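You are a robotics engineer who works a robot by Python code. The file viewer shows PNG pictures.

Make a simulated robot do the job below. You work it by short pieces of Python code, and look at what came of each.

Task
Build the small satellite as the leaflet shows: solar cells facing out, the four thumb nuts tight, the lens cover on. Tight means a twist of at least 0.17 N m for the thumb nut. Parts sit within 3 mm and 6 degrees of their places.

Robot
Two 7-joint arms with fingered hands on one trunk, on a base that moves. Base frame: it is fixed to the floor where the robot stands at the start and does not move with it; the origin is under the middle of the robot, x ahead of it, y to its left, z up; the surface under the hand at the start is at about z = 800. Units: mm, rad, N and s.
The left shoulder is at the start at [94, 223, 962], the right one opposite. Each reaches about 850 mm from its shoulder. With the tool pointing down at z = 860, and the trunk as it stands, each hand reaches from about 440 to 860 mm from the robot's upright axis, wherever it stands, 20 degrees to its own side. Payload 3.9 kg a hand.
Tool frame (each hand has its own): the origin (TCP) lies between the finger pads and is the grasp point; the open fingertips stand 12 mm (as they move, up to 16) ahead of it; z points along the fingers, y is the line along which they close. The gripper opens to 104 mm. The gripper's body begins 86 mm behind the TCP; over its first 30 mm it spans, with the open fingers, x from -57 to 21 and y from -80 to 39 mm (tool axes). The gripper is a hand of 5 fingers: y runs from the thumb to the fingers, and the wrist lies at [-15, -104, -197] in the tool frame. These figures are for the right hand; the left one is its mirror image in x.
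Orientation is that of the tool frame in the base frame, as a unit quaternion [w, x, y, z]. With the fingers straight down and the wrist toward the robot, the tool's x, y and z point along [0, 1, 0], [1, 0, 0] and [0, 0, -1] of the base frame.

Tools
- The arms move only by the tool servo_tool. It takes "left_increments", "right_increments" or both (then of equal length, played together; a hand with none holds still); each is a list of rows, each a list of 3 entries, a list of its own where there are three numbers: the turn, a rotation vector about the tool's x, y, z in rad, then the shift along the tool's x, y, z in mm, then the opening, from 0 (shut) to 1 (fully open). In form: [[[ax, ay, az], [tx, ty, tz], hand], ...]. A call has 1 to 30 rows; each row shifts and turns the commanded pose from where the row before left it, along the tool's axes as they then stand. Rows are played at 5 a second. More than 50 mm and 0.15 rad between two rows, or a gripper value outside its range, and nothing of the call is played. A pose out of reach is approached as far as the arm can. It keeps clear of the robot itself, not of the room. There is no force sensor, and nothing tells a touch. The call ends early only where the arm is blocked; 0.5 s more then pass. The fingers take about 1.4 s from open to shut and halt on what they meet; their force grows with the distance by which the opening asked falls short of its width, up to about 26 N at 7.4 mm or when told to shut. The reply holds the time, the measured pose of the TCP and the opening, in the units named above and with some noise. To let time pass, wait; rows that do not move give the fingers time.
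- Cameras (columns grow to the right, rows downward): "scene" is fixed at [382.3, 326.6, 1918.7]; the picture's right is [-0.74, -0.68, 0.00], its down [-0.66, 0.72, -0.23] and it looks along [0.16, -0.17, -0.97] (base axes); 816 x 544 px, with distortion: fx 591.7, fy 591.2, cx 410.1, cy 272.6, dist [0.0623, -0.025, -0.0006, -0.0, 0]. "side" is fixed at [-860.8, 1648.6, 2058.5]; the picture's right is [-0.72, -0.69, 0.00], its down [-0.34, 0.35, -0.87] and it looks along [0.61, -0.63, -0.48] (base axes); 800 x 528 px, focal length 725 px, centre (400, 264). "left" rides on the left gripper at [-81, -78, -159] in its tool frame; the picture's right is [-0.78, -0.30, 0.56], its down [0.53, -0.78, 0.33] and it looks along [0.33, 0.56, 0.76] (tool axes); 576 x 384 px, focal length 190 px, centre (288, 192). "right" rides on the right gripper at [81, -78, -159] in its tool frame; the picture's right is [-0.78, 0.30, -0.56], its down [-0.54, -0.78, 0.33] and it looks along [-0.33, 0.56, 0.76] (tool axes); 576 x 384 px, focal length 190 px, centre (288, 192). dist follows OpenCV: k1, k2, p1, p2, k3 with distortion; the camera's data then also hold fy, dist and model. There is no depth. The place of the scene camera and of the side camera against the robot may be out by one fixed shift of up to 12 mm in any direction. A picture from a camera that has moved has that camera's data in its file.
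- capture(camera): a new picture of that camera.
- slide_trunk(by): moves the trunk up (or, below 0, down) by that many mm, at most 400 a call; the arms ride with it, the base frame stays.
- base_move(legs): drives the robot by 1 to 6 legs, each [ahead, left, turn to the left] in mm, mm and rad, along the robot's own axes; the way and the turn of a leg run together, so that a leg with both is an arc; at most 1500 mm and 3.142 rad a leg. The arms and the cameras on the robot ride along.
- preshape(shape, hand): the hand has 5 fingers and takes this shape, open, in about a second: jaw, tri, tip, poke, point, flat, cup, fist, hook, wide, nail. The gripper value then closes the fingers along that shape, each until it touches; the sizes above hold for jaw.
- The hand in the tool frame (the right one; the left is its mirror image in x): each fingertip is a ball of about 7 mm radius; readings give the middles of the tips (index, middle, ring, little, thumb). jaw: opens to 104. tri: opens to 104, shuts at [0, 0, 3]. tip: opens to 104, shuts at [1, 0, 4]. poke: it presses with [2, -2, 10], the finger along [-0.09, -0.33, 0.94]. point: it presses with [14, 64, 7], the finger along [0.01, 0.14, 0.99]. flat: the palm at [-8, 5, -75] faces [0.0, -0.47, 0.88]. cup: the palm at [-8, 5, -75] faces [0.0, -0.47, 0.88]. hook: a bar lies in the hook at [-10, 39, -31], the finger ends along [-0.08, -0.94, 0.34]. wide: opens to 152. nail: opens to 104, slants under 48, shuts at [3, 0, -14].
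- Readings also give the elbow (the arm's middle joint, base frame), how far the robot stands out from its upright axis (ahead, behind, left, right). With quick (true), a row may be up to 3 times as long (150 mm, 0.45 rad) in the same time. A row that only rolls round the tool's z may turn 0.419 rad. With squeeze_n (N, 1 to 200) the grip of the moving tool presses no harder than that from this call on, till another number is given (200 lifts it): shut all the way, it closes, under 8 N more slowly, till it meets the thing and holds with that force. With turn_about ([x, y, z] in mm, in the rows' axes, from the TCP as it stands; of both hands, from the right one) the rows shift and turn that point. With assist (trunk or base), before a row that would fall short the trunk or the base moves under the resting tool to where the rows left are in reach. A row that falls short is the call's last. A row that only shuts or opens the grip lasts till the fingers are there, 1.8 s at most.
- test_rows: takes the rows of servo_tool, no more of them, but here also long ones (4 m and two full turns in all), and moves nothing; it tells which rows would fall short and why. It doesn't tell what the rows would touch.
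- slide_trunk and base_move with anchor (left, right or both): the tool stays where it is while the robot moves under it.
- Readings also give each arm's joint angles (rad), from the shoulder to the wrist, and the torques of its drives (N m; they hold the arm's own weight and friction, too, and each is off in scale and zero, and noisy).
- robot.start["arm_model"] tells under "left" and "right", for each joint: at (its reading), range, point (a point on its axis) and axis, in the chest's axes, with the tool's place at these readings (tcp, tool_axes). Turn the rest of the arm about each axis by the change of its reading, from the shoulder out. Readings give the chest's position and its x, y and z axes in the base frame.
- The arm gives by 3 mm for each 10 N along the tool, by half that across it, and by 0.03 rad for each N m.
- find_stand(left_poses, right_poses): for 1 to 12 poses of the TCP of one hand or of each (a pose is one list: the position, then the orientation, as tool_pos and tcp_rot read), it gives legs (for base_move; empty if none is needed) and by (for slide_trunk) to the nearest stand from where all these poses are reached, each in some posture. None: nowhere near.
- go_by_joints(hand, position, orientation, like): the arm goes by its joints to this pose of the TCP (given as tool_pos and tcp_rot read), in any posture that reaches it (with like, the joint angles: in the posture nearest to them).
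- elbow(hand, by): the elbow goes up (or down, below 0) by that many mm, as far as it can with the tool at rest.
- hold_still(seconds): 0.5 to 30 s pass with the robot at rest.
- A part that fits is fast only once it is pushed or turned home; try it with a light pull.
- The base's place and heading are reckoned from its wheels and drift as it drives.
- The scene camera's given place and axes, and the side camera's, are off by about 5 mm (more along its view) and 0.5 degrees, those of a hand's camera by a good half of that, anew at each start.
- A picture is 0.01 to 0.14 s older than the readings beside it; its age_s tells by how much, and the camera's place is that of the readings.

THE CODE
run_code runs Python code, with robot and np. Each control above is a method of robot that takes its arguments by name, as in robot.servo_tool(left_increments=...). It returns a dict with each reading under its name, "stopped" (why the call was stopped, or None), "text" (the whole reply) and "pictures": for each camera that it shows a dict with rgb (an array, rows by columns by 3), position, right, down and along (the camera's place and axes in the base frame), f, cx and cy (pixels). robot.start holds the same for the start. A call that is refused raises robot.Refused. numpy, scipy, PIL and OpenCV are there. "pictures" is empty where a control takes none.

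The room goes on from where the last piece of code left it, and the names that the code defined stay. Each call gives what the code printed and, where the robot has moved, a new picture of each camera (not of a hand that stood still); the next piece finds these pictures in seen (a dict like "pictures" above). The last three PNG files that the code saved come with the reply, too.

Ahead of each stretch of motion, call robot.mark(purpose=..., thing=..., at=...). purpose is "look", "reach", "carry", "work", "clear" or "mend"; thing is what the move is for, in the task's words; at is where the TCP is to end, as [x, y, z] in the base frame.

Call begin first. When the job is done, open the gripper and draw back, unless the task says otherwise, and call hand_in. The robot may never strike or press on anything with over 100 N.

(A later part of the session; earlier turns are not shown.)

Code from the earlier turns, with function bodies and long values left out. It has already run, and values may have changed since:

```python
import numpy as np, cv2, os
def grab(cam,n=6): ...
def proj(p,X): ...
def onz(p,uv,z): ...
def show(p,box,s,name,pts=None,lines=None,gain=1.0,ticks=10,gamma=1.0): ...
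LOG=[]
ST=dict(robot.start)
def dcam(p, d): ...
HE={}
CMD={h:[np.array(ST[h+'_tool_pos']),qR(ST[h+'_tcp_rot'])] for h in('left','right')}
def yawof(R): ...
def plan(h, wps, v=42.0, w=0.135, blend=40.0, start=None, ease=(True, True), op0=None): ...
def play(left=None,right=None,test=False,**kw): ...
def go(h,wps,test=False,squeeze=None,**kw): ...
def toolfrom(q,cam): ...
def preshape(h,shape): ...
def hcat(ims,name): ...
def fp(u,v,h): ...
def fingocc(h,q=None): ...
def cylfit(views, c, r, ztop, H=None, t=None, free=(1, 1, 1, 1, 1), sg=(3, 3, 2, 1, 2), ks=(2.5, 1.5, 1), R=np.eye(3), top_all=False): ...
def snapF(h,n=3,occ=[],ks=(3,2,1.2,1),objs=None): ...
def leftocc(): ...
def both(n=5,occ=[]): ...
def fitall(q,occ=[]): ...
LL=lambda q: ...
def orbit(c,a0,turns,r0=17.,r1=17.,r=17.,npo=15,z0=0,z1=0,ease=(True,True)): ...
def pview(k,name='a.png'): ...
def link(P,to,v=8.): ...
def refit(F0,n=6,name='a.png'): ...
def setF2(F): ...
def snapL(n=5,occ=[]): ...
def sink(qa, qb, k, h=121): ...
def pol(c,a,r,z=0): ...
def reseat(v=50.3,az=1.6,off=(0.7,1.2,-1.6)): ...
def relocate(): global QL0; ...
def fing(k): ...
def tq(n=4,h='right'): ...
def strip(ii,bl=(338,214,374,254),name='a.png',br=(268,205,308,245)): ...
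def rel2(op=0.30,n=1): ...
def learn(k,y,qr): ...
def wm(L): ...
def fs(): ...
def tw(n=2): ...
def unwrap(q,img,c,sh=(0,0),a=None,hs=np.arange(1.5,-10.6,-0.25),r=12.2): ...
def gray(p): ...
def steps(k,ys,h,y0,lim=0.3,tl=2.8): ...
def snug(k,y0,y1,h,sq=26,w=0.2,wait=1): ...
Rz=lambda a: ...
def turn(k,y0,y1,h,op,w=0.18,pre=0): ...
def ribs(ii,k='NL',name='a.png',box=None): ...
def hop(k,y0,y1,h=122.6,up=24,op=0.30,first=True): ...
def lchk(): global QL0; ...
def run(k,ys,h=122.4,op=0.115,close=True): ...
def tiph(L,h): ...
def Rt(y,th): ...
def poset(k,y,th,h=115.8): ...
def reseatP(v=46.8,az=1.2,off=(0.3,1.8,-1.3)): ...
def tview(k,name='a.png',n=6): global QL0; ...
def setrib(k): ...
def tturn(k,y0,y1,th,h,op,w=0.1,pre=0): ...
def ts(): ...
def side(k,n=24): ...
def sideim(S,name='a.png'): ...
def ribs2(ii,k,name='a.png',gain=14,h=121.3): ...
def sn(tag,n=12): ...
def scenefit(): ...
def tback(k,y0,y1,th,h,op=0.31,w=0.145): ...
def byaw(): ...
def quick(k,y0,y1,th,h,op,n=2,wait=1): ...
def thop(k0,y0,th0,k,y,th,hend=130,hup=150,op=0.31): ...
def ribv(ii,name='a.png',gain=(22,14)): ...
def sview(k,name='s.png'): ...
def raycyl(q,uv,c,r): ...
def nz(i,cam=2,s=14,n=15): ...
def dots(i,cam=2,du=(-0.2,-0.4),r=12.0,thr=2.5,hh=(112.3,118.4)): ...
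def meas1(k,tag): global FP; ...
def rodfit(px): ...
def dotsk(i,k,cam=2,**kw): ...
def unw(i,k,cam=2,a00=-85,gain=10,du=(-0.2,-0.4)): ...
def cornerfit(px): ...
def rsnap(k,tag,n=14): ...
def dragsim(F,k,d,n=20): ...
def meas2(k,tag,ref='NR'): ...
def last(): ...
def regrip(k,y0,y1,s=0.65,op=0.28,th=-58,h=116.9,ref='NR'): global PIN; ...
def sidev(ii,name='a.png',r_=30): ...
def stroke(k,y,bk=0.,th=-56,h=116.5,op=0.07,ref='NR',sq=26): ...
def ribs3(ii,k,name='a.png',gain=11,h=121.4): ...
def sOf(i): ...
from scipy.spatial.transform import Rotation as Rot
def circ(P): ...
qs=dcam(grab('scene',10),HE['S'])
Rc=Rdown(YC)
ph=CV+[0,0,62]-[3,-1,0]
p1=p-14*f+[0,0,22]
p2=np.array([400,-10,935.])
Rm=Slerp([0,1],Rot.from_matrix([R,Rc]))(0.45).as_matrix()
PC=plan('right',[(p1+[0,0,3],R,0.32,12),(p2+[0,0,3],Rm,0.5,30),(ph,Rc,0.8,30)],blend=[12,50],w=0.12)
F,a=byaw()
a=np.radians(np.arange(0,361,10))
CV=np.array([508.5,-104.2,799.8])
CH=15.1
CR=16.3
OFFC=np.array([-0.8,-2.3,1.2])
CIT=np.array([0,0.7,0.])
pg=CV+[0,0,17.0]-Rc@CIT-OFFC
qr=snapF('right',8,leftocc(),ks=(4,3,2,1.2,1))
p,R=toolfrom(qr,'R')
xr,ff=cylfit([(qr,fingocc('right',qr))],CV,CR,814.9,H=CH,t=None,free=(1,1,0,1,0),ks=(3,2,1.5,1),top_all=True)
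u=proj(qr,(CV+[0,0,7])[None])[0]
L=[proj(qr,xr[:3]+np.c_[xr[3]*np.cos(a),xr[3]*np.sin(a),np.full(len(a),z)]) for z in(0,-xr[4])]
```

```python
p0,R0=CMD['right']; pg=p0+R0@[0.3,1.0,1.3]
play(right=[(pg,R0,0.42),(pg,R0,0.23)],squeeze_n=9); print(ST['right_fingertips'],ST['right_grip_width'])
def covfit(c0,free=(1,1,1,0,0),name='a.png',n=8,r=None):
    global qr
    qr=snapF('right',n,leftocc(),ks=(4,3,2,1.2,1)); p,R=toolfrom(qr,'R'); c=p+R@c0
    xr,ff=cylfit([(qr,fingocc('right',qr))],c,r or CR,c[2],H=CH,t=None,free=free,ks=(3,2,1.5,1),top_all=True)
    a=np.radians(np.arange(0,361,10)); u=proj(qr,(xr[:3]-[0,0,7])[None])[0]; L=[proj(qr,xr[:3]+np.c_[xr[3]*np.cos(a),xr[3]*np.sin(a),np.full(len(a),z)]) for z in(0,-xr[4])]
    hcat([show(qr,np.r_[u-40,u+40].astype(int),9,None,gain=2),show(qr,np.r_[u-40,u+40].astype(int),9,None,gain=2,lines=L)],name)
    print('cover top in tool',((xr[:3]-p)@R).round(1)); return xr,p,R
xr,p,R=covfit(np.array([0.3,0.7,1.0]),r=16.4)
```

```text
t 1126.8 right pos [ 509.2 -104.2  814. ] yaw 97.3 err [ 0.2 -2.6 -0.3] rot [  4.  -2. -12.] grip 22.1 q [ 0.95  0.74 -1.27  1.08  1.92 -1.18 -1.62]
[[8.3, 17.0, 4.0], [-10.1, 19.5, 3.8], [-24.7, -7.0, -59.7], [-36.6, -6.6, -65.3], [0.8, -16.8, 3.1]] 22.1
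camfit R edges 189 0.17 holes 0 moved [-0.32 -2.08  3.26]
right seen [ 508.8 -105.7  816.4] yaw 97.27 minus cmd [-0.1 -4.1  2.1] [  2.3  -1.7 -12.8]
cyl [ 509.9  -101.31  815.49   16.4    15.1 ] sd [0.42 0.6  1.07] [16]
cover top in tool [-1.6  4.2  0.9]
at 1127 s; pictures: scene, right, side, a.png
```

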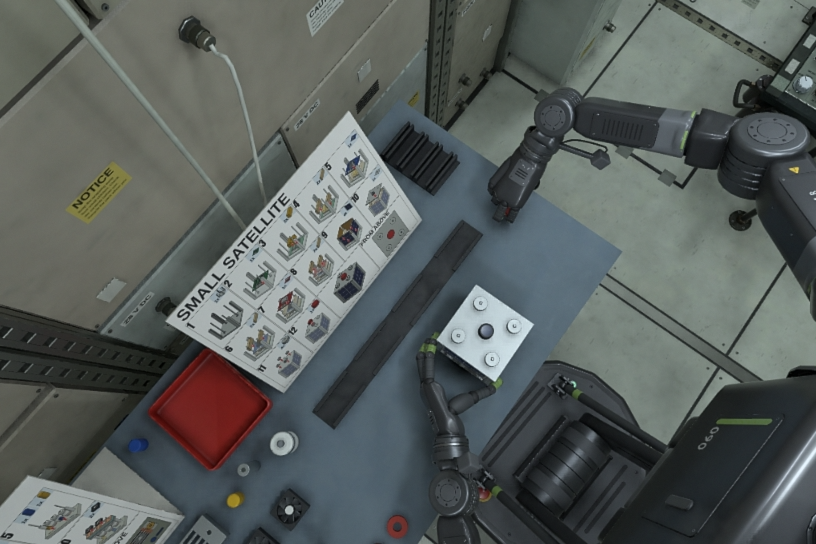

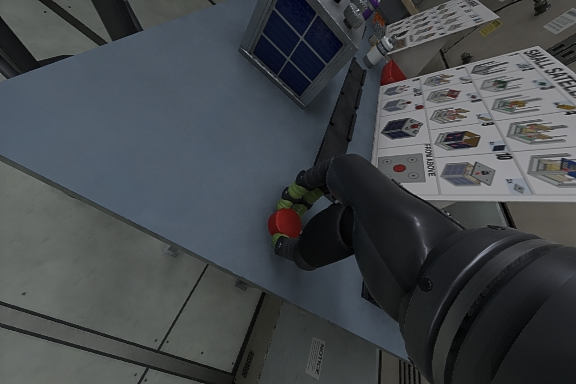

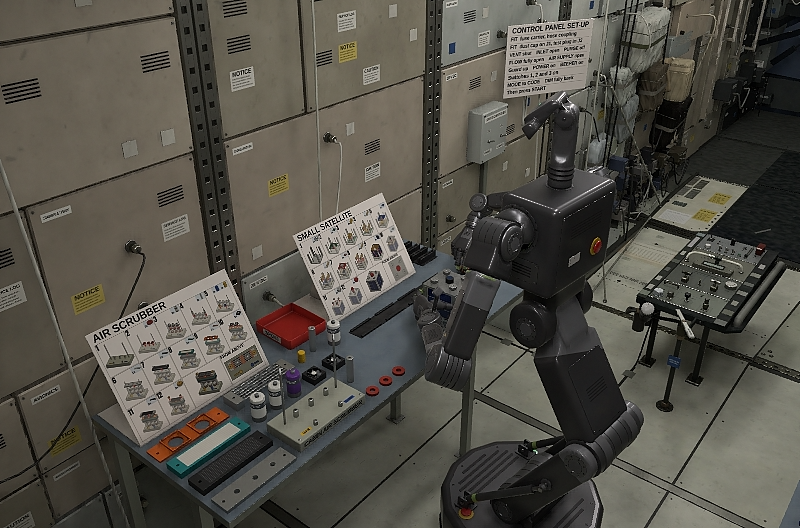

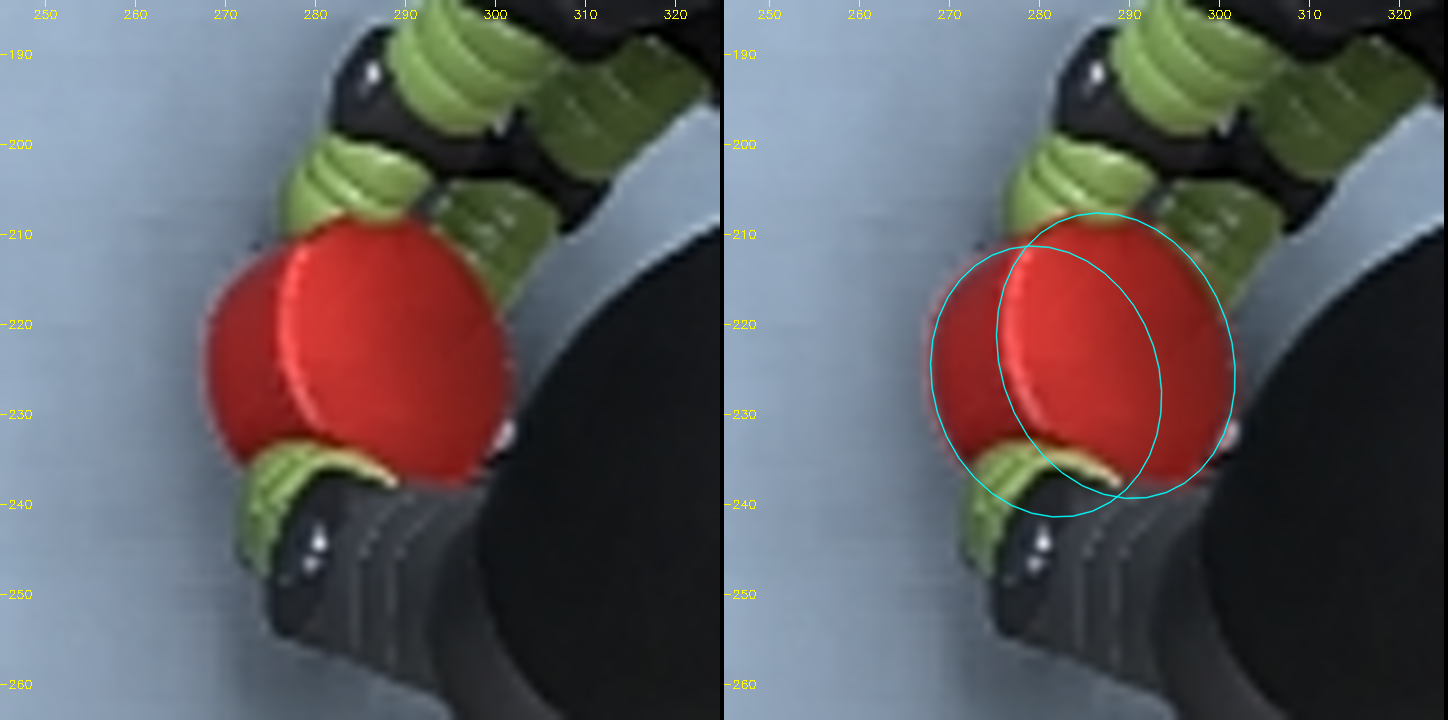

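```python
p0,R0=CMD['right']; OFFL=np.array([3.0,0.3,0.4]); CT=np.array([-1.2,3.2,0.9])
LENS=fp(-0.3,-0.4,120)
phv=LENS+[0,0,9+CH]-Rc@CT-OFFL
robot.mark(purpose='carry',thing='lens cover',at=[float(x) for x in phv-[0,0,21]])
P=plan('right',[(p0+[0,0,30],Rc,0.23,10),(np.array([455,5,965.]),Rc,0.23,34),(phv+[0,0,18],Rc,0.23,30),(phv,Rc,0.23,9)],blend=[20,60,14])
print([tuple(q[0].round(0)) for q in P])
play(right=P,squeeze_n=9); print(ST['right_fingertips'],ST['right_grip_width'])
F,a=byaw(); qr,ql=both(8); p,R=toolfrom(qr,'R')
ims=[]
for q,g in((qr,2.0),(ql,1.6)):
    u=proj(q,(LENS+[0,0,10])[None])[0]; ims.append(show(q,np.r_[u-45,u+45].astype(int),9,None,gain=g))
hcat(ims,'a.png')
```

```text
[(np.float64(509.0), np.float64(-102.0), np.float64(817.0)), (np.float64(509.0), np.float64(-102.0), np.float64(826.0)), (np.float64(509.0), np.float64(-101.0), np.float64(835.0)), (np.float64(507.0), np.float64(-98.0), np.float64(844.0)), (np.float64(498.0), np.float64(-80.0), np.float64(869.0)), (np.float64(488.0), np.float64(-60.0), np.float64(891.0)), (np.float64(478.0), np.float64(-40.0), np.float64(914.0)), (np.float64(467.0), np.float64(-20.0), np.float64(935.0)), (np.float64(455.0), np.float64(4.0), np.float64(952.0)), (np.float64(442.0), np.float64(28.0), np.float64(961.0)), (np.float64(428.0), np.float64(53.0), np.float64(964.0)), (np.float64(414.0), np.float64(77.0), np.float64(964.0)), (np.float64(400.0), np.float64(101.0), np.float64(963.0)), (np.float64(387.0), np.float64(126.0), np.float64(962.0)), (np.float64(382.0), np.float64(134.0), np.float64(955.0)), (np.float64(382.0), np.float64(134.0), np.float64(947.0)), (np.float64(382.0), np.float64(134.0), np.float64(944.0))]
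t 1130.7 right pos [384.1 133.8 944. ] yaw 97.3 err [ 2.2 -0.4 -0.4] rot [  2.  -2. -12.] grip 24.5 q [ 1.13  0.63 -1.42  1.92  1.5  -1.   -0.52]
[[7.7, 18.4, 4.1], [-8.3, 19.6, 3.3], [-23.9, -7.1, -55.1], [-35.6, -8.1, -62.2], [-0.2, -20.2, 2.9]] 24.5
   body [386.2 137.8] 6.43
camfit R edges 244 0.2 holes 0 moved [1.13 0.66 1.14]
right seen [383.8 135.1 945.2] yaw 97.10 minus cmd [1.9 1.  0.8] [  1.3  -3.8 -15.8]
camfit L edges 122 0.09 holes 0 moved [0.36 0.84 0.25]
left seen [380.8 189.7 869.5] yaw 6.89 minus cmd [-0.   1.5 -0.9] [ 2.  -6.6 -4.3]
at 1131 s; pictures: scene, right, side, a.png
```

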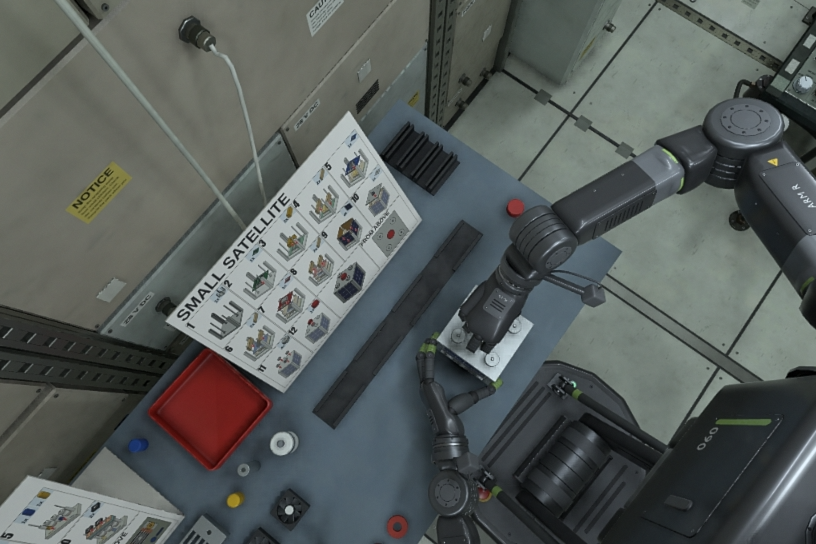

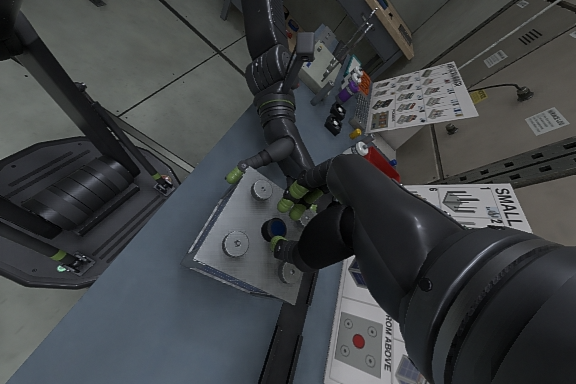

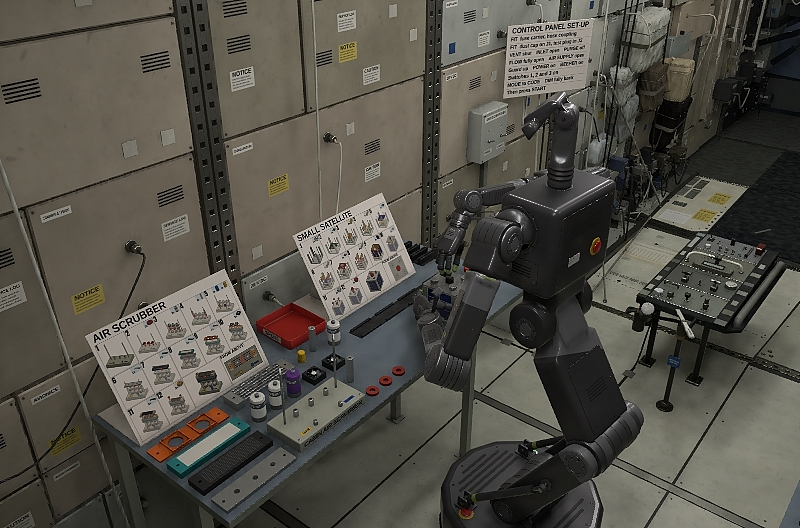

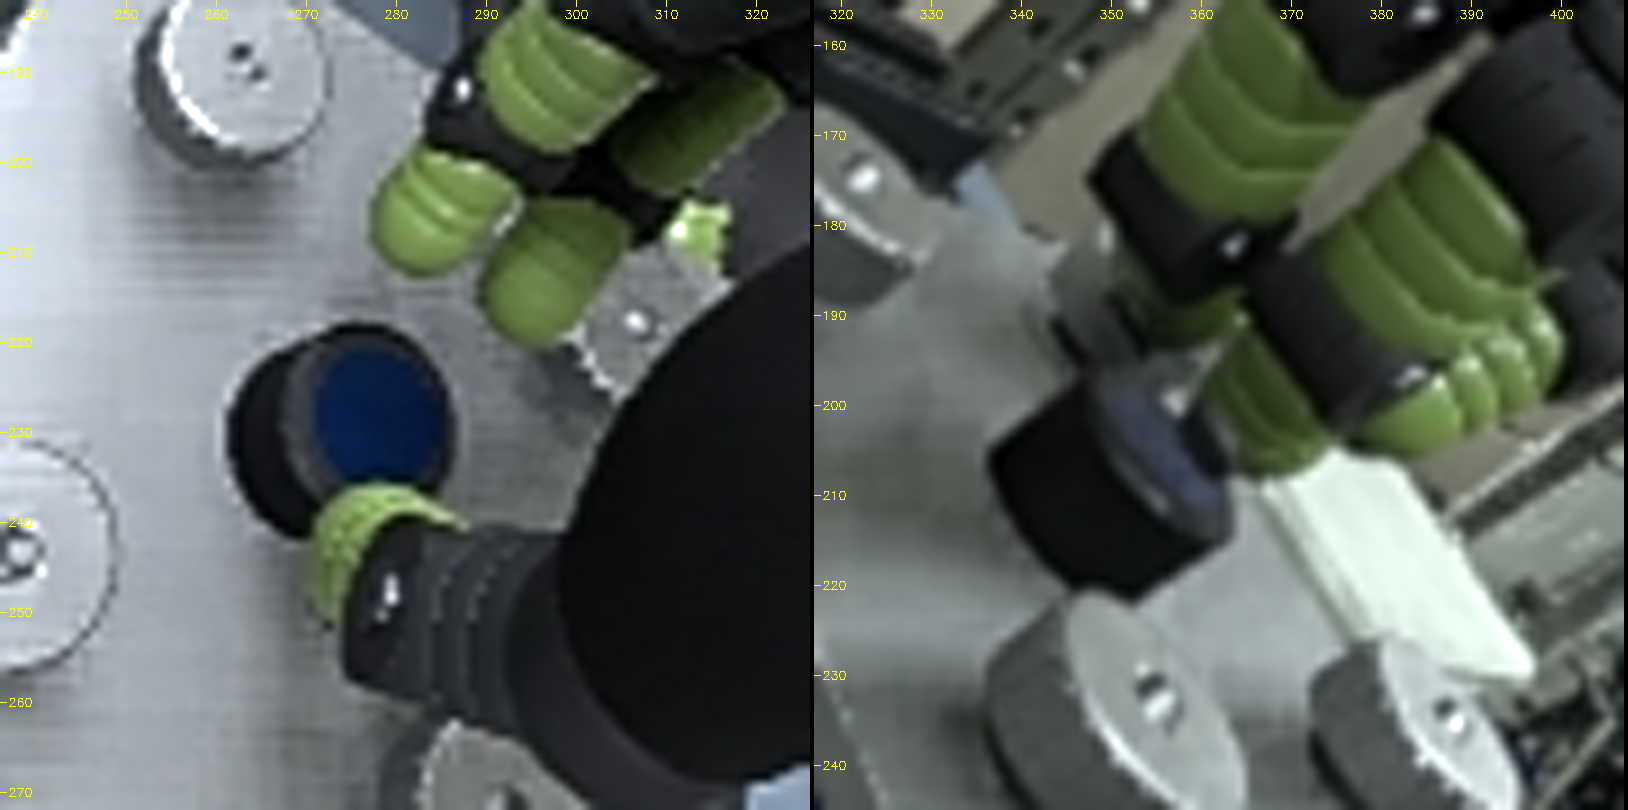

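```python
qs=dcam(grab('scene',10),HE['S'])
c=np.array(onz(qs,np.array([[515.5,207.]]),814.9)).reshape(-1)
xc,ff=cylfit([(qs,[])],c,16.3,814.9,H=15,t=None,free=(1,1,0,1,1))
u=proj(qs,xc[:3][None])[0]; show(qs,np.r_[u-22,u+22].astype(int),14,'a.png')
for i,L in enumerate(LOG):
    if 'right_fingertips' not in L: continue
    if L['right_shape']=='tri' and L['t']<640:
        T=np.array(L['right_fingertips']); q=L['right_tcp_rot']; R=Rot.from_quat([q[1],q[2],q[3],q[0]]).as_matrix(); c,r=circ(T[[0,1,4]])
        print(i,'%.0f'%L['t'],np.round(L['right_tool_pos'],1),'yaw %.0f'%yawof(R),'grip',L['right_grip_width'],'circ r %.1f'%r,T[[0,1,4]].tolist())
```

```text
4.6], [-8.3, 16.3, 3.9], [0.2, -18.8, 3.4]]
179 467 [523.7   9.9 847.2] yaw 95 grip 17.0 circ r 18.1 [[9.3, 12.8, 3.1], [-8.3, 16.3, 3.9], [-1.0, -19.0, 2.7]]
180 471 [384.5 143.7 948.1] yaw 95 grip 16.2 circ r 17.8 [[8.8, 13.2, 3.9], [-8.8, 15.1, 3.5], [-1.0, -19.0, 2.7]]
181 472 [382.8 143.1 945.6] yaw 95 grip 16.2 circ r 17.8 [[8.8, 13.2, 3.9], [-8.8, 15.1, 3.5], [-1.0, -19.0, 2.7]]
182 474 [383.1 145.1 940.6] yaw 95 grip 16.2 circ r 17.8 [[8.8, 13.2, 3.9], [-8.8, 15.1, 3.5], [-1.0, -19.0, 2.7]]
183 475 [382.6 143.3 935.1] yaw 95 grip 16.2 circ r 17.9 [[8.8, 13.2, 3.9], [-10.2, 14.7, 4.5], [-1.0, -19.0, 2.7]]
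184 477 [383.4 144.5 919.8] yaw 95 grip 16.3 circ r 17.9 [[8.8, 13.2, 3.9], [-10.2, 14.7, 4.5], [-1.0, -19.0, 2.7]]
185 477 [383.3 145.4 921.2] yaw 95 grip 23.5 circ r 22.6 [[8.0, 18.7, 3.8], [-9.6, 20.4, 3.9], [-0.5, -23.6, 3.2]]
186 479 [382.5 144.3 990.2] yaw 95 grip 37.5 circ r 27.8 [[7.8, 26.3, 4.3], [-9.3, 25.6, 4.0], [-0.3, -28.3, 2.7]]
187 480 [383.2 144.8 991.3] yaw 94 grip 37.5 circ r 27.8 [[7.8, 26.3, 4.3], [-9.3, 25.6, 4.0], [-0.3, -28.3, 2.7]]
188 484 [323.3  20.3 840. ] yaw 30 grip 35.9 circ r 27.1 [[7.8, 26.3, 4.3], [-9.3, 24.9, 3.7], [-0.5, -27.0, 3.2]]
189 486 [323.2  20.4 840.1] yaw 30 grip 35.9 circ r 27.1 [[7.8, 26.3, 4.3], [-9.3, 24.9, 3.7], [-0.5, -27.0, 3.2]]
190 487 [323.3  20.2 840. ] yaw 30 grip 35.9 circ r 27.1 [[7.8, 26.3, 4.3], [-9.3, 24.9, 3.7], [-0.5, -27.0, 3.2]]
191 489 [323.3  20.4 840.1] yaw 30 grip 35.9 circ r 27.1 [[7.8, 26.3, 4.3], [-9.3, 24.9, 3.7], [-0.5, -27.0, 3.2]]
192 494 [322.7  18.9 840.2] yaw 30 grip 35.9 circ r 27.1 [[7.8, 26.3, 4.3], [-9.3, 24.9, 3.7], [-0.5, -27.0, 3.2]]
193 496 [322.7  18.9 840.2] yaw 30 grip 35.9 circ r 27.1 [[7.8, 26.3, 4.3], [-9.3, 24.9, 3.7], [-0.5, -27.0, 3.2]]
194 497 [322.8  19.  840.2] yaw 30 grip 35.9 circ r 27.1 [[7.8, 26.3, 4.3], [-9.3, 24.9, 3.7], [-0.5, -27.0, 3.2]]
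195 498 [322.8  18.8 840.2] yaw 30 grip 35.9 circ r 27.1 [[7.8, 26.3, 4.3], [-9.3, 24.9, 3.7], [-0.5, -27.0, 3.2]]
196 501 [323.2  18.6 840. ] yaw 30 grip 35.9 circ r 27.1 [[7.8, 26.3, 4.3], [-9.3, 24.9, 3.7], [-0.5, -27.0, 3.2]]
197 503 [323.1  19.3 836.5] yaw 30 grip 35.9 circ r 27.1 [[7.8, 26.3, 4.3], [-9.3, 24.9, 3.7], [-0.5, -27.0, 3.2]]
198 505 [323.5  17.4 840.4] yaw 30 grip 35.9 circ r 27.1 [[7.8, 26.3, 4.3], [-9.3, 24.9, 3.7], [-0.5, -27.0, 3.2]]
199 512 [325.6  20.2 815.6] yaw 30 grip 33.6 circ r 25.6 [[8.5, 24.4, 4.0], [-9.3, 24.9, 3.7], [0.2, -25.0, 3.5]]
200 513 [325.5  20.4 815.8] yaw 30 grip 33.6 circ r 25.6 [[8.5, 24.4, 4.0], [-9.3, 24.9, 3.7], [0.2, -25.0, 3.5]]
201 514 [325.5  20.3 815.7] yaw 30 grip 33.6 circ r 25.6 [[8.5, 24.4, 4.0], [-9.3, 24.9, 3.7], [0.2, -25.0, 3.5]]
202 516 [325.1  19.1 813.2] yaw 30 grip 31.0 circ r 24.2 [[8.5, 21.9, 3.5], [-9.3, 23.1, 4.1], [-0.4, -24.2, 3.5]]
203 517 [325.   19.  813.3] yaw 30 grip 31.0 circ r 24.2 [[8.5, 21.9, 3.5], [-9.3, 23.1, 4.1], [-0.4, -24.2, 3.5]]
204 519 [325.   19.3 813.2] yaw 30 grip 16.3 circ r 16.8 [[9.0, 14.3, 4.4], [-9.9, 13.6, 3.3], [0.9, -16.6, 2.9]]
205 524 [359.7 108.  939.9] yaw -165 grip 15.6 circ r 16.6 [[9.0, 14.3, 4.4], [-8.9, 15.3, 4.2], [-0.8, -15.7, 3.2]]
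206 525 [355.5 106.4 940.2] yaw -165 grip 15.6 circ r 16.6 [[9.0, 14.3, 4.4], [-8.9, 15.3, 4.2], [-0.8, -15.7, 3.2]]
207 528 [355.7 106.1 927.4] yaw -165 grip 15.4 circ r 16.1 [[7.7, 12.9, 2.9], [-8.9, 14.0, 3.5], [1.0, -16.2, 2.4]]
208 529 [356.  105.7 922.4] yaw -165 grip 16.6 circ r 16.3 [[7.4, 12.1, 2.7], [-8.9, 14.0, 3.5], [-0.1, -17.1, 2.8]]
209 534 [355.4 107.6 922.7] yaw 25 grip 16.5 circ r 16.3 [[8.6, 12.5, 4.0], [-8.9, 14.0, 3.5], [-0.2, -16.7, 1.9]]
210 538 [356.  105.4 922. ] yaw -165 grip 32.1 circ r 23.9 [[8.4, 21.8, 4.2], [-8.9, 23.5, 4.6], [0.3, -23.2, 3.2]]
211 543 [354.5 107.3 921.2] yaw 25 grip 16.5 circ r 16.5 [[9.0, 12.8, 4.1], [-9.1, 14.0, 4.0], [0.2, -16.9, 1.9]]
212 548 [355.1 104.8 922.1] yaw -150 grip 31.5 circ r 24.5 [[9.8, 22.3, 3.9], [-9.4, 23.6, 4.1], [-0.1, -24.0, 3.7]]
213 553 [355.5 106.8 922. ] yaw 25 grip 15.4 circ r 16.4 [[8.6, 13.8, 4.0], [-9.7, 12.1, 3.7], [0.4, -16.9, 3.1]]
214 554 [355.3 106.9 921.9] yaw 8 grip 15.4 circ r 16.5 [[8.6, 13.8, 4.0], [-9.7, 12.1, 3.7], [-1.5, -17.0, 3.5]]
215 555 [355.3 104.8 921.3] yaw 8 grip 15.2 circ r 16.5 [[8.6, 13.8, 4.0], [-9.7, 12.1, 3.7], [-1.5, -17.0, 3.5]]
216 556 [356.1 106.3 922.1] yaw -1 grip 15.2 circ r 16.5 [[8.6, 13.8, 4.0], [-9.7, 12.1, 3.7], [-1.5, -17.0, 3.5]]
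217 558 [355.8 108.6 920.4] yaw -1 grip 31.7 circ r 24.2 [[9.1, 22.1, 3.9], [-8.6, 22.8, 3.7], [-0.6, -24.3, 2.4]]
218 562 [356.2 107.  923.7] yaw -150 grip 31.8 circ r 24.2 [[9.1, 22.1, 3.9], [-8.6, 22.8, 3.7], [-0.6, -24.3, 2.4]]
219 568 [356.  107.2 923.8] yaw 8 grip 16.0 circ r 16.1 [[7.9, 13.1, 2.9], [-9.3, 14.0, 3.0], [-1.0, -16.2, 3.6]]
220 569 [356.3 107.  923.4] yaw -1 grip 16.0 circ r 16.8 [[9.0, 13.1, 3.1], [-9.3, 14.0, 3.0], [-1.1, -17.3, 3.3]]
221 571 [356.1 108.3 918.5] yaw -1 grip 32.6 circ r 23.8 [[8.9, 23.0, 2.8], [-8.3, 21.8, 3.9], [0.5, -23.5, 2.4]]
222 575 [356.3 106.7 921. ] yaw -150 grip 30.7 circ r 24.1 [[9.5, 23.8, 4.5], [-8.3, 23.1, 4.5], [1.4, -23.1, 2.2]]
223 580 [354.1 106.  919. ] yaw 5 grip 14.8 circ r 16.0 [[10.1, 13.2, 4.3], [-9.0, 14.8, 2.6], [-0.1, -14.7, 3.5]]
224 581 [354.8 106.6 919.6] yaw 5 grip 31.0 circ r 24.0 [[9.7, 23.4, 4.3], [-7.5, 22.1, 3.3], [0.2, -23.5, 3.4]]
225 586 [333.4 -24.3 832.3] yaw 150 grip 35.4 circ r 26.0 [[9.3, 24.8, 4.4], [-8.8, 25.2, 4.1], [0.5, -25.3, 3.0]]
226 587 [334.6 -19.7 812.8] yaw 150 grip 31.7 circ r 24.0 [[9.8, 22.5, 3.9], [-7.9, 23.2, 3.7], [0.0, -23.5, 2.5]]
227 588 [334.7 -19.9 812.8] yaw 150 grip 16.5 circ r 16.6 [[8.3, 12.4, 3.2], [-9.1, 13.8, 3.4], [-0.6, -17.5, 2.7]]
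228 592 [424.  114.5 939.6] yaw -155 grip 14.0 circ r 16.1 [[9.4, 11.8, 4.8], [-9.1, 13.2, 4.1], [-0.4, -16.8, 2.6]]
229 594 [424.6 112.4 933.7] yaw -155 grip 14.0 circ r 16.1 [[9.4, 11.8, 4.8], [-9.1, 13.2, 4.1], [-0.4, -16.8, 2.6]]
230 595 [423.7 112.2 928.3] yaw -155 grip 14.5 circ r 16.7 [[9.6, 13.3, 4.6], [-9.4, 13.9, 3.5], [-0.4, -16.8, 2.6]]
231 596 [422.9 111.7 922.3] yaw -155 grip 14.6 circ r 16.7 [[9.6, 13.3, 4.6], [-9.4, 13.9, 3.5], [-0.4, -16.8, 2.6]]
232 597 [423.1 111.8 922.2] yaw -155 grip 14.5 circ r 16.7 [[9.6, 13.3, 4.6], [-9.4, 13.9, 3.5], [-0.4, -16.8, 2.6]]
233 601 [423.7 114.  922.2] yaw 5 grip 15.7 circ r 16.6 [[9.7, 11.9, 3.9], [-9.2, 14.5, 3.1], [-0.4, -16.8, 2.6]]
234 603 [424.1 114.9 919.8] yaw 5 grip 31.8 circ r 24.1 [[8.7, 22.9, 4.2], [-9.0, 23.2, 3.5], [-1.5, -23.5, 2.4]]
235 607 [322.5 -64.  832.1] yaw 135 grip 36.3 circ r 26.0 [[9.0, 24.6, 3.6], [-9.2, 25.2, 3.4], [0.3, -25.5, 3.2]]
236 609 [323.7 -63.3 812.6] yaw 135 grip 30.7 circ r 24.9 [[8.8, 23.4, 3.5], [-9.1, 22.5, 4.2], [0.0, -25.1, 3.1]]
237 611 [321.4 -63.3 813.1] yaw 135 grip 17.1 circ r 16.0 [[8.6, 14.1, 4.4], [-9.3, 12.1, 4.9], [-0.1, -16.0, 3.2]]
238 614 [415.3 181.  939.5] yaw -165 grip 16.3 circ r 16.0 [[8.6, 14.1, 4.4], [-9.3, 12.1, 4.9], [-0.1, -16.0, 3.2]]
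239 616 [419.2 181.5 934.1] yaw -165 grip 16.9 circ r 16.5 [[9.1, 12.7, 3.8], [-9.8, 13.0, 2.7], [0.0, -17.1, 2.4]]
240 617 [418.3 181.3 935.4] yaw -165 grip 16.2 circ r 16.7 [[8.8, 14.1, 4.6], [-9.3, 12.9, 3.6], [0.0, -17.1, 2.4]]
241 619 [417.8 178.6 938.1] yaw -165 grip 16.0 circ r 16.7 [[8.8, 14.1, 4.6], [-9.3, 12.9, 3.6], [0.0, -17.1, 2.4]]
242 620 [415.5 179.3 935.6] yaw -165 grip 16.0 circ r 16.7 [[8.8, 14.1, 4.6], [-9.3, 12.9, 3.6], [0.0, -17.1, 2.4]]
243 621 [415.9 181.6 931.1] yaw -165 grip 15.2 circ r 16.0 [[8.8, 14.1, 4.6], [-9.3, 12.9, 3.6], [0.8, -15.6, 3.0]]
244 623 [416.4 179.1 922.2] yaw -165 grip 15.9 circ r 16.2 [[8.8, 14.1, 4.6], [-10.8, 13.4, 3.5], [0.2, -15.4, 3.4]]
245 627 [416.4 180.  922.3] yaw 10 grip 15.8 circ r 16.9 [[8.8, 14.1, 4.6], [-10.8, 13.4, 3.5], [-0.5, -16.8, 2.2]]
246 629 [416.  180.6 918.9] yaw 10 grip 30.8 circ r 23.8 [[8.6, 22.0, 4.1], [-8.4, 23.5, 3.9], [0.8, -23.0, 3.5]]
247 632 [441.  184.2 959. ] yaw 99 grip 30.8 circ r 23.6 [[8.6, 22.0, 4.1], [-8.4, 22.9, 3.8], [0.8, -23.0, 3.5]]
at 1131 s; pictures: a.png
```

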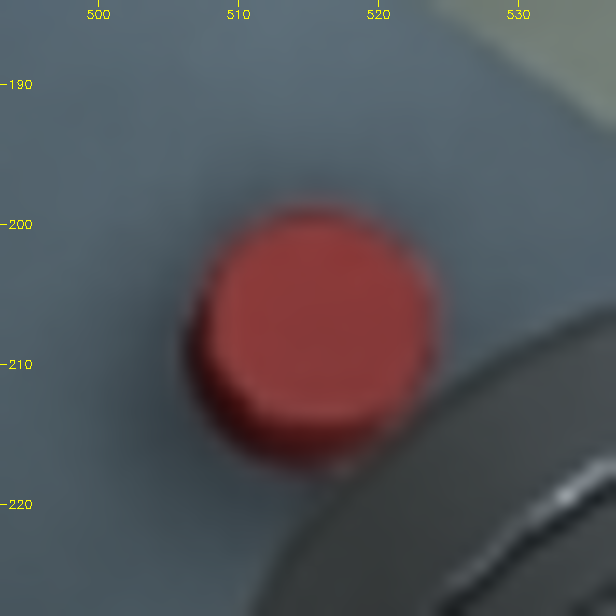

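```python
print(xc)
CV=np.array([xc[0]+0.1,xc[1]+0.0,799.8])
OFFC=np.array([-0.5,-3.6,1.9]); CIT=np.array([-0.3,0.8,0.])
pg=CV+[0,0,15.2]-Rc@CIT-OFFC
p0,R0=CMD['right']
robot.mark(purpose='mend',thing='lens cover (grip it again, lower)',at=[float(x) for x in pg])
P=plan('right',[(p0+[3,-6,16],Rc,0.27,12),(np.array([452,5,958.]),Rc,0.38,32),(pg+[0,0,32],Rc,0.48,32),(pg+[0,0,1.5],Rc,0.46,7)],blend=[10,60,20])
play(right=P,squeeze_n=9)
qr=snapF('right',8,leftocc(),ks=(4,3,2,1.2,1)); p,R=toolfrom(qr,'R')
xr,ff=cylfit([(qr,fingocc('right',qr))],CV,CR,814.9,H=CH,t=None,free=(1,1,0,1,0),ks=(3,2,1.5,1),top_all=True)
print('cover top in tool',((xr[:3]-p)@R).round(1),ST['right_fingertips'],ST['right_grip_width'])
a=np.radians(np.arange(0,361,10)); u=proj(qr,(CV+[0,0,7])[None])[0]; L=[proj(qr,xr[:3]+np.c_[xr[3]*np.cos(a),xr[3]*np.sin(a),np.full(len(a),z)]) for z in(0,-xr[4])]
hcat([show(qr,np.r_[u-40,u+40].astype(int),9,None,gain=2),show(qr,np.r_[u-40,u+40].astype(int),9,None,gain=2,lines=L)],'a.png')
```

```text
[ 503.73578992 -106.71159288  814.9          16.27611548   15.16831966]
t 1134.7 right pos [ 502.8 -107.   812.2] yaw 97.3 err [-1.4 -3.1 -2.4] rot [  2.  -2. -12.] grip 47.7 q [ 0.95  0.76 -1.29  1.11  1.93 -1.17 -1.61]
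camfit R edges 186 0.15 holes 0 moved [-0.12 -1.52  2.13]
right seen [ 502.1 -108.9  816. ] yaw 97.25 minus cmd [-2.  -5.   1.4] [  2.   -0.1 -13.1]
cyl [ 502.25 -108.51  814.9    16.57   15.1 ] sd [0.11 0.1  0.08] [46]
cover top in tool [-0.2  0.4  1.1] [[9.5, 30.5, 4.1], [-8.5, 30.8, 4.1], [-23.9, -7.1, -55.1], [-35.6, -8.1, -62.2], [-0.1, -32.7, 3.3]] 47.7
at 1135 s; pictures: scene, right, side, a.png
```

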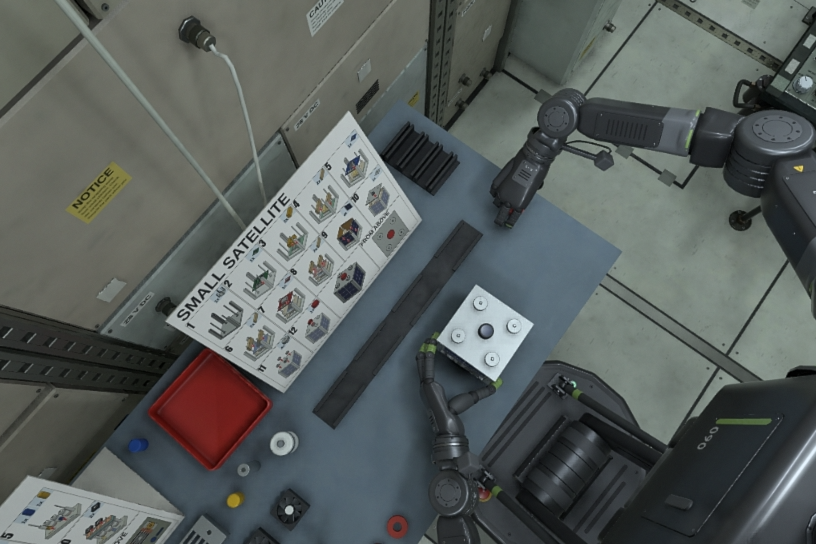

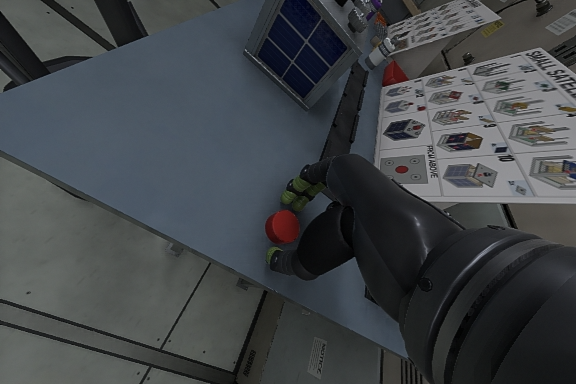

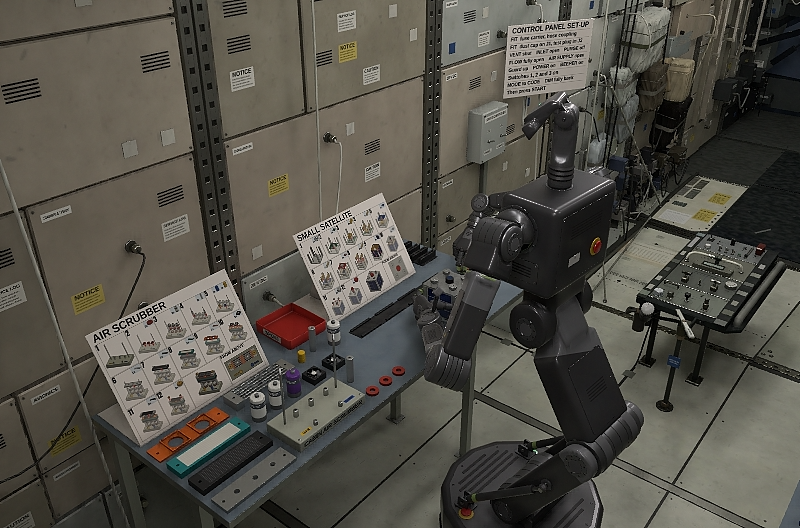

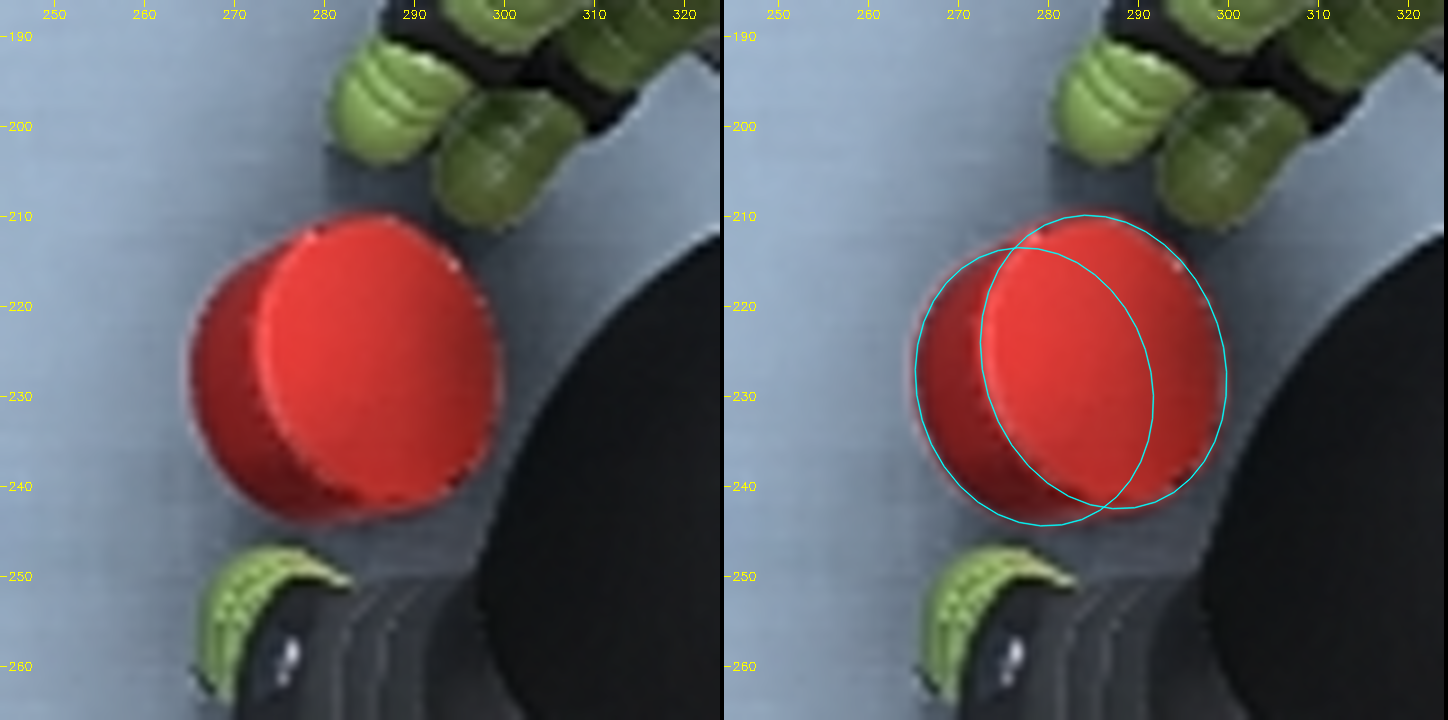

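```python
p0,R0=CMD['right']; pg=p0+R0@[0.0,0.0,2.0]
play(right=[(pg,R0,0.40),(pg,R0,0.18)],squeeze_n=8); print(ST['right_fingertips'],ST['right_grip_width'],circ(np.array(ST['right_fingertips'])[[0,1,4]]))
xr,p,R=covfit(np.array([-0.3,1.5,-0.5]),r=16.4,name='b.png')
```

```text
t 1135.7 right pos [ 504.1 -106.9  811.1] yaw 97.3 err [-0.1 -3.  -1.5] rot [  4.  -2. -12.] grip 30.7 q [ 0.95  0.76 -1.29  1.1   1.93 -1.17 -1.62]
[[7.2, 22.3, 4.3], [-8.7, 21.3, 3.0], [-25.3, -7.0, -58.2], [-36.3, -8.4, -63.6], [1.5, -19.1, 2.0]] 30.7 (array([0.4869897 , 2.13186374]), np.float64(21.256016268249606))
camfit R edges 192 0.19 holes 0 moved [ 0.18 -2.29  2.49]
right seen [ 502.6 -108.7  814.4] yaw 97.16 minus cmd [-1.5 -4.7  1.8] [  2.2  -1.3 -14.7]
cyl [ 501.85 -105.39  814.6    16.4    15.1 ] sd [0.43 0.69 1.27] [23]
cover top in tool [ 0.4  3.4 -0.2]
at 1136 s; pictures: scene, right, side, b.png
```

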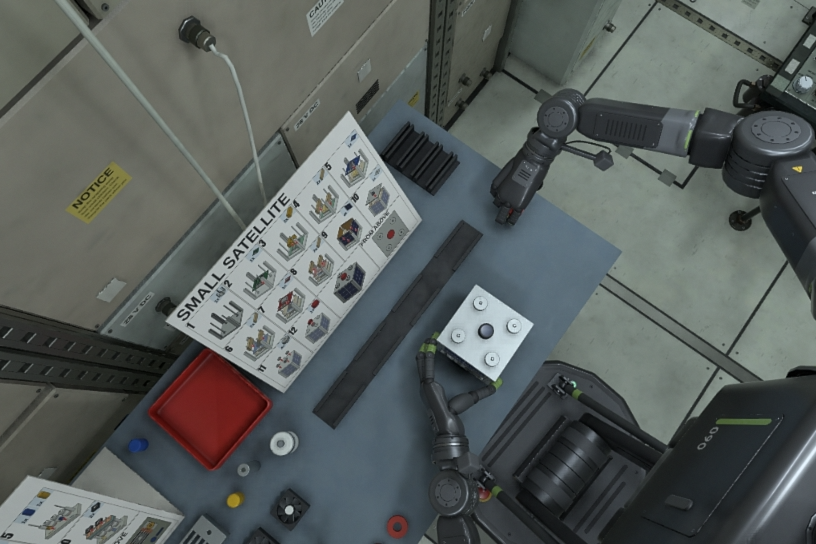

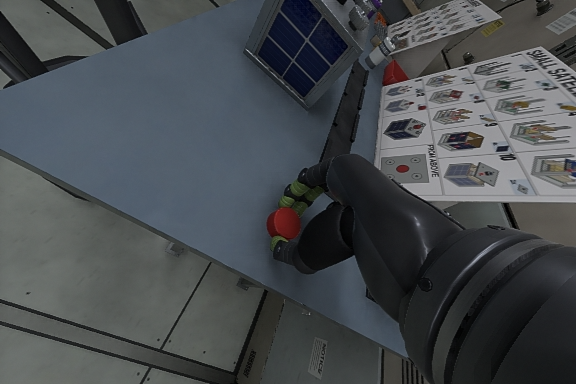

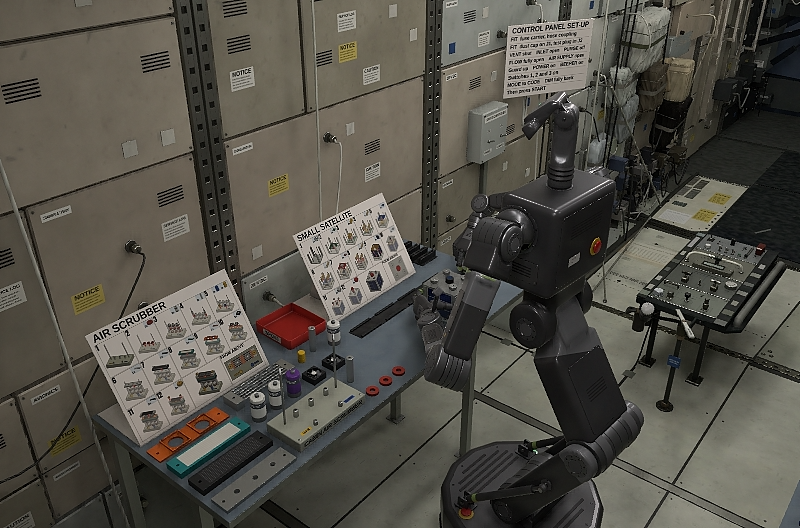

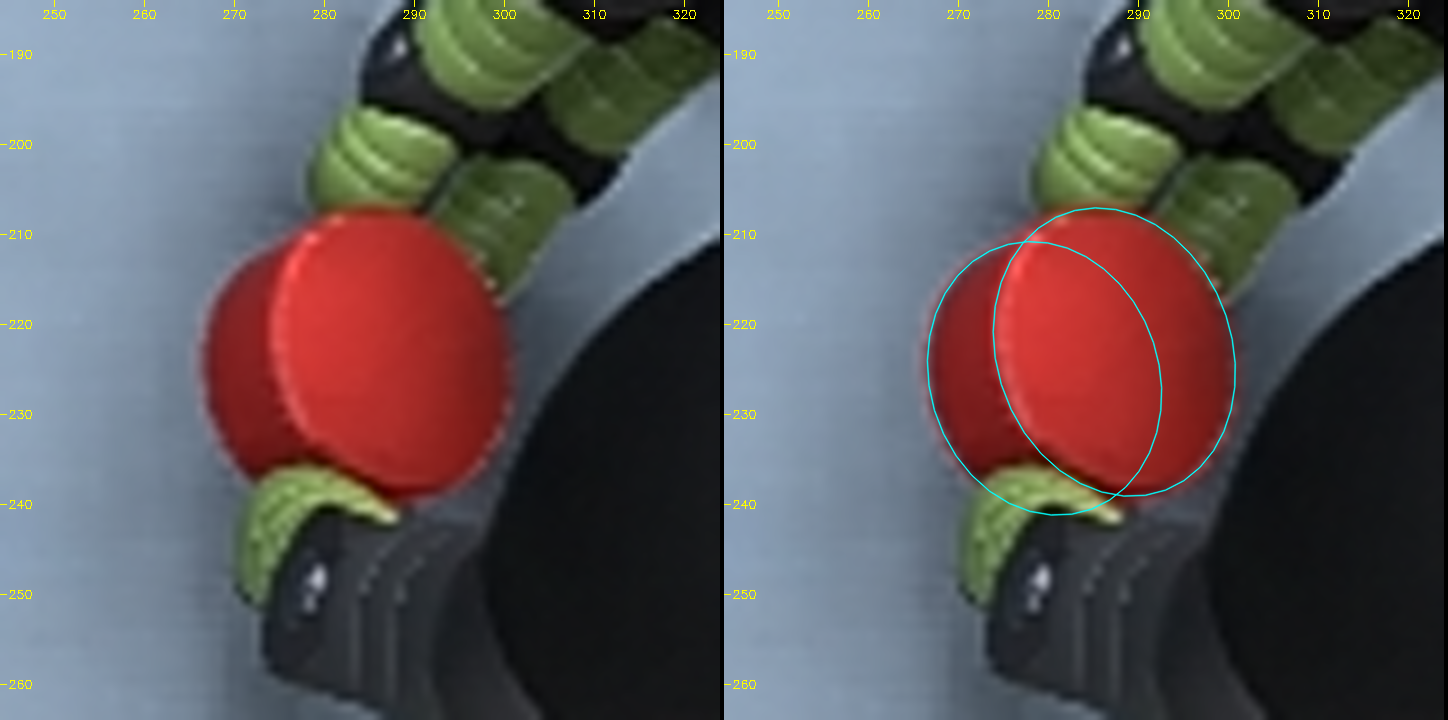

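```python
p0,R0=CMD['right']
robot.mark(purpose='carry',thing='lens cover',at=[float(x) for x in LENS+[0,0,2]])
play(right=[(p0+[0,0,z],R0,0.18) for z in(2,7,14,22)],squeeze_n=8); print(ST['right_fingertips'],ST['right_grip_width'],circ(np.array(ST['right_fingertips'])[[0,1,4]]))
xr,p,R=covfit(np.array([0.3,3,-0.2]),r=16.4,name='b.png')
```

```text
t 1137.1 right pos [ 502.8 -107.3  833.2] yaw 97.3 err [-1.4 -3.4 -1.4] rot [  2.  -2. -12.] grip 21.5 q [ 0.97  0.79 -1.28  1.16  1.92 -1.19 -1.57]
[[7.9, 17.0, 4.1], [-8.7, 19.3, 4.4], [-25.5, -3.0, -65.6], [-37.6, -4.5, -71.2], [-0.3, -15.8, 2.4]] 21.5 (array([-2.60960699,  2.20240175]), np.float64(18.14995187554002))
camfit R edges 209 0.14 holes 0 moved [-0.66 -1.13  3.15]
right seen [ 502.1 -108.5  835.7] yaw 97.16 minus cmd [-2.1 -4.6  1.1] [ -5.    0.5 -14.6]
cyl [ 503.66 -104.06  834.62   16.4    15.1 ] sd [0.39 0.56 0.97] [19]
cover top in tool [-2.1  4.3  1. ]
at 1137 s; pictures: scene, right, side, b.png
```

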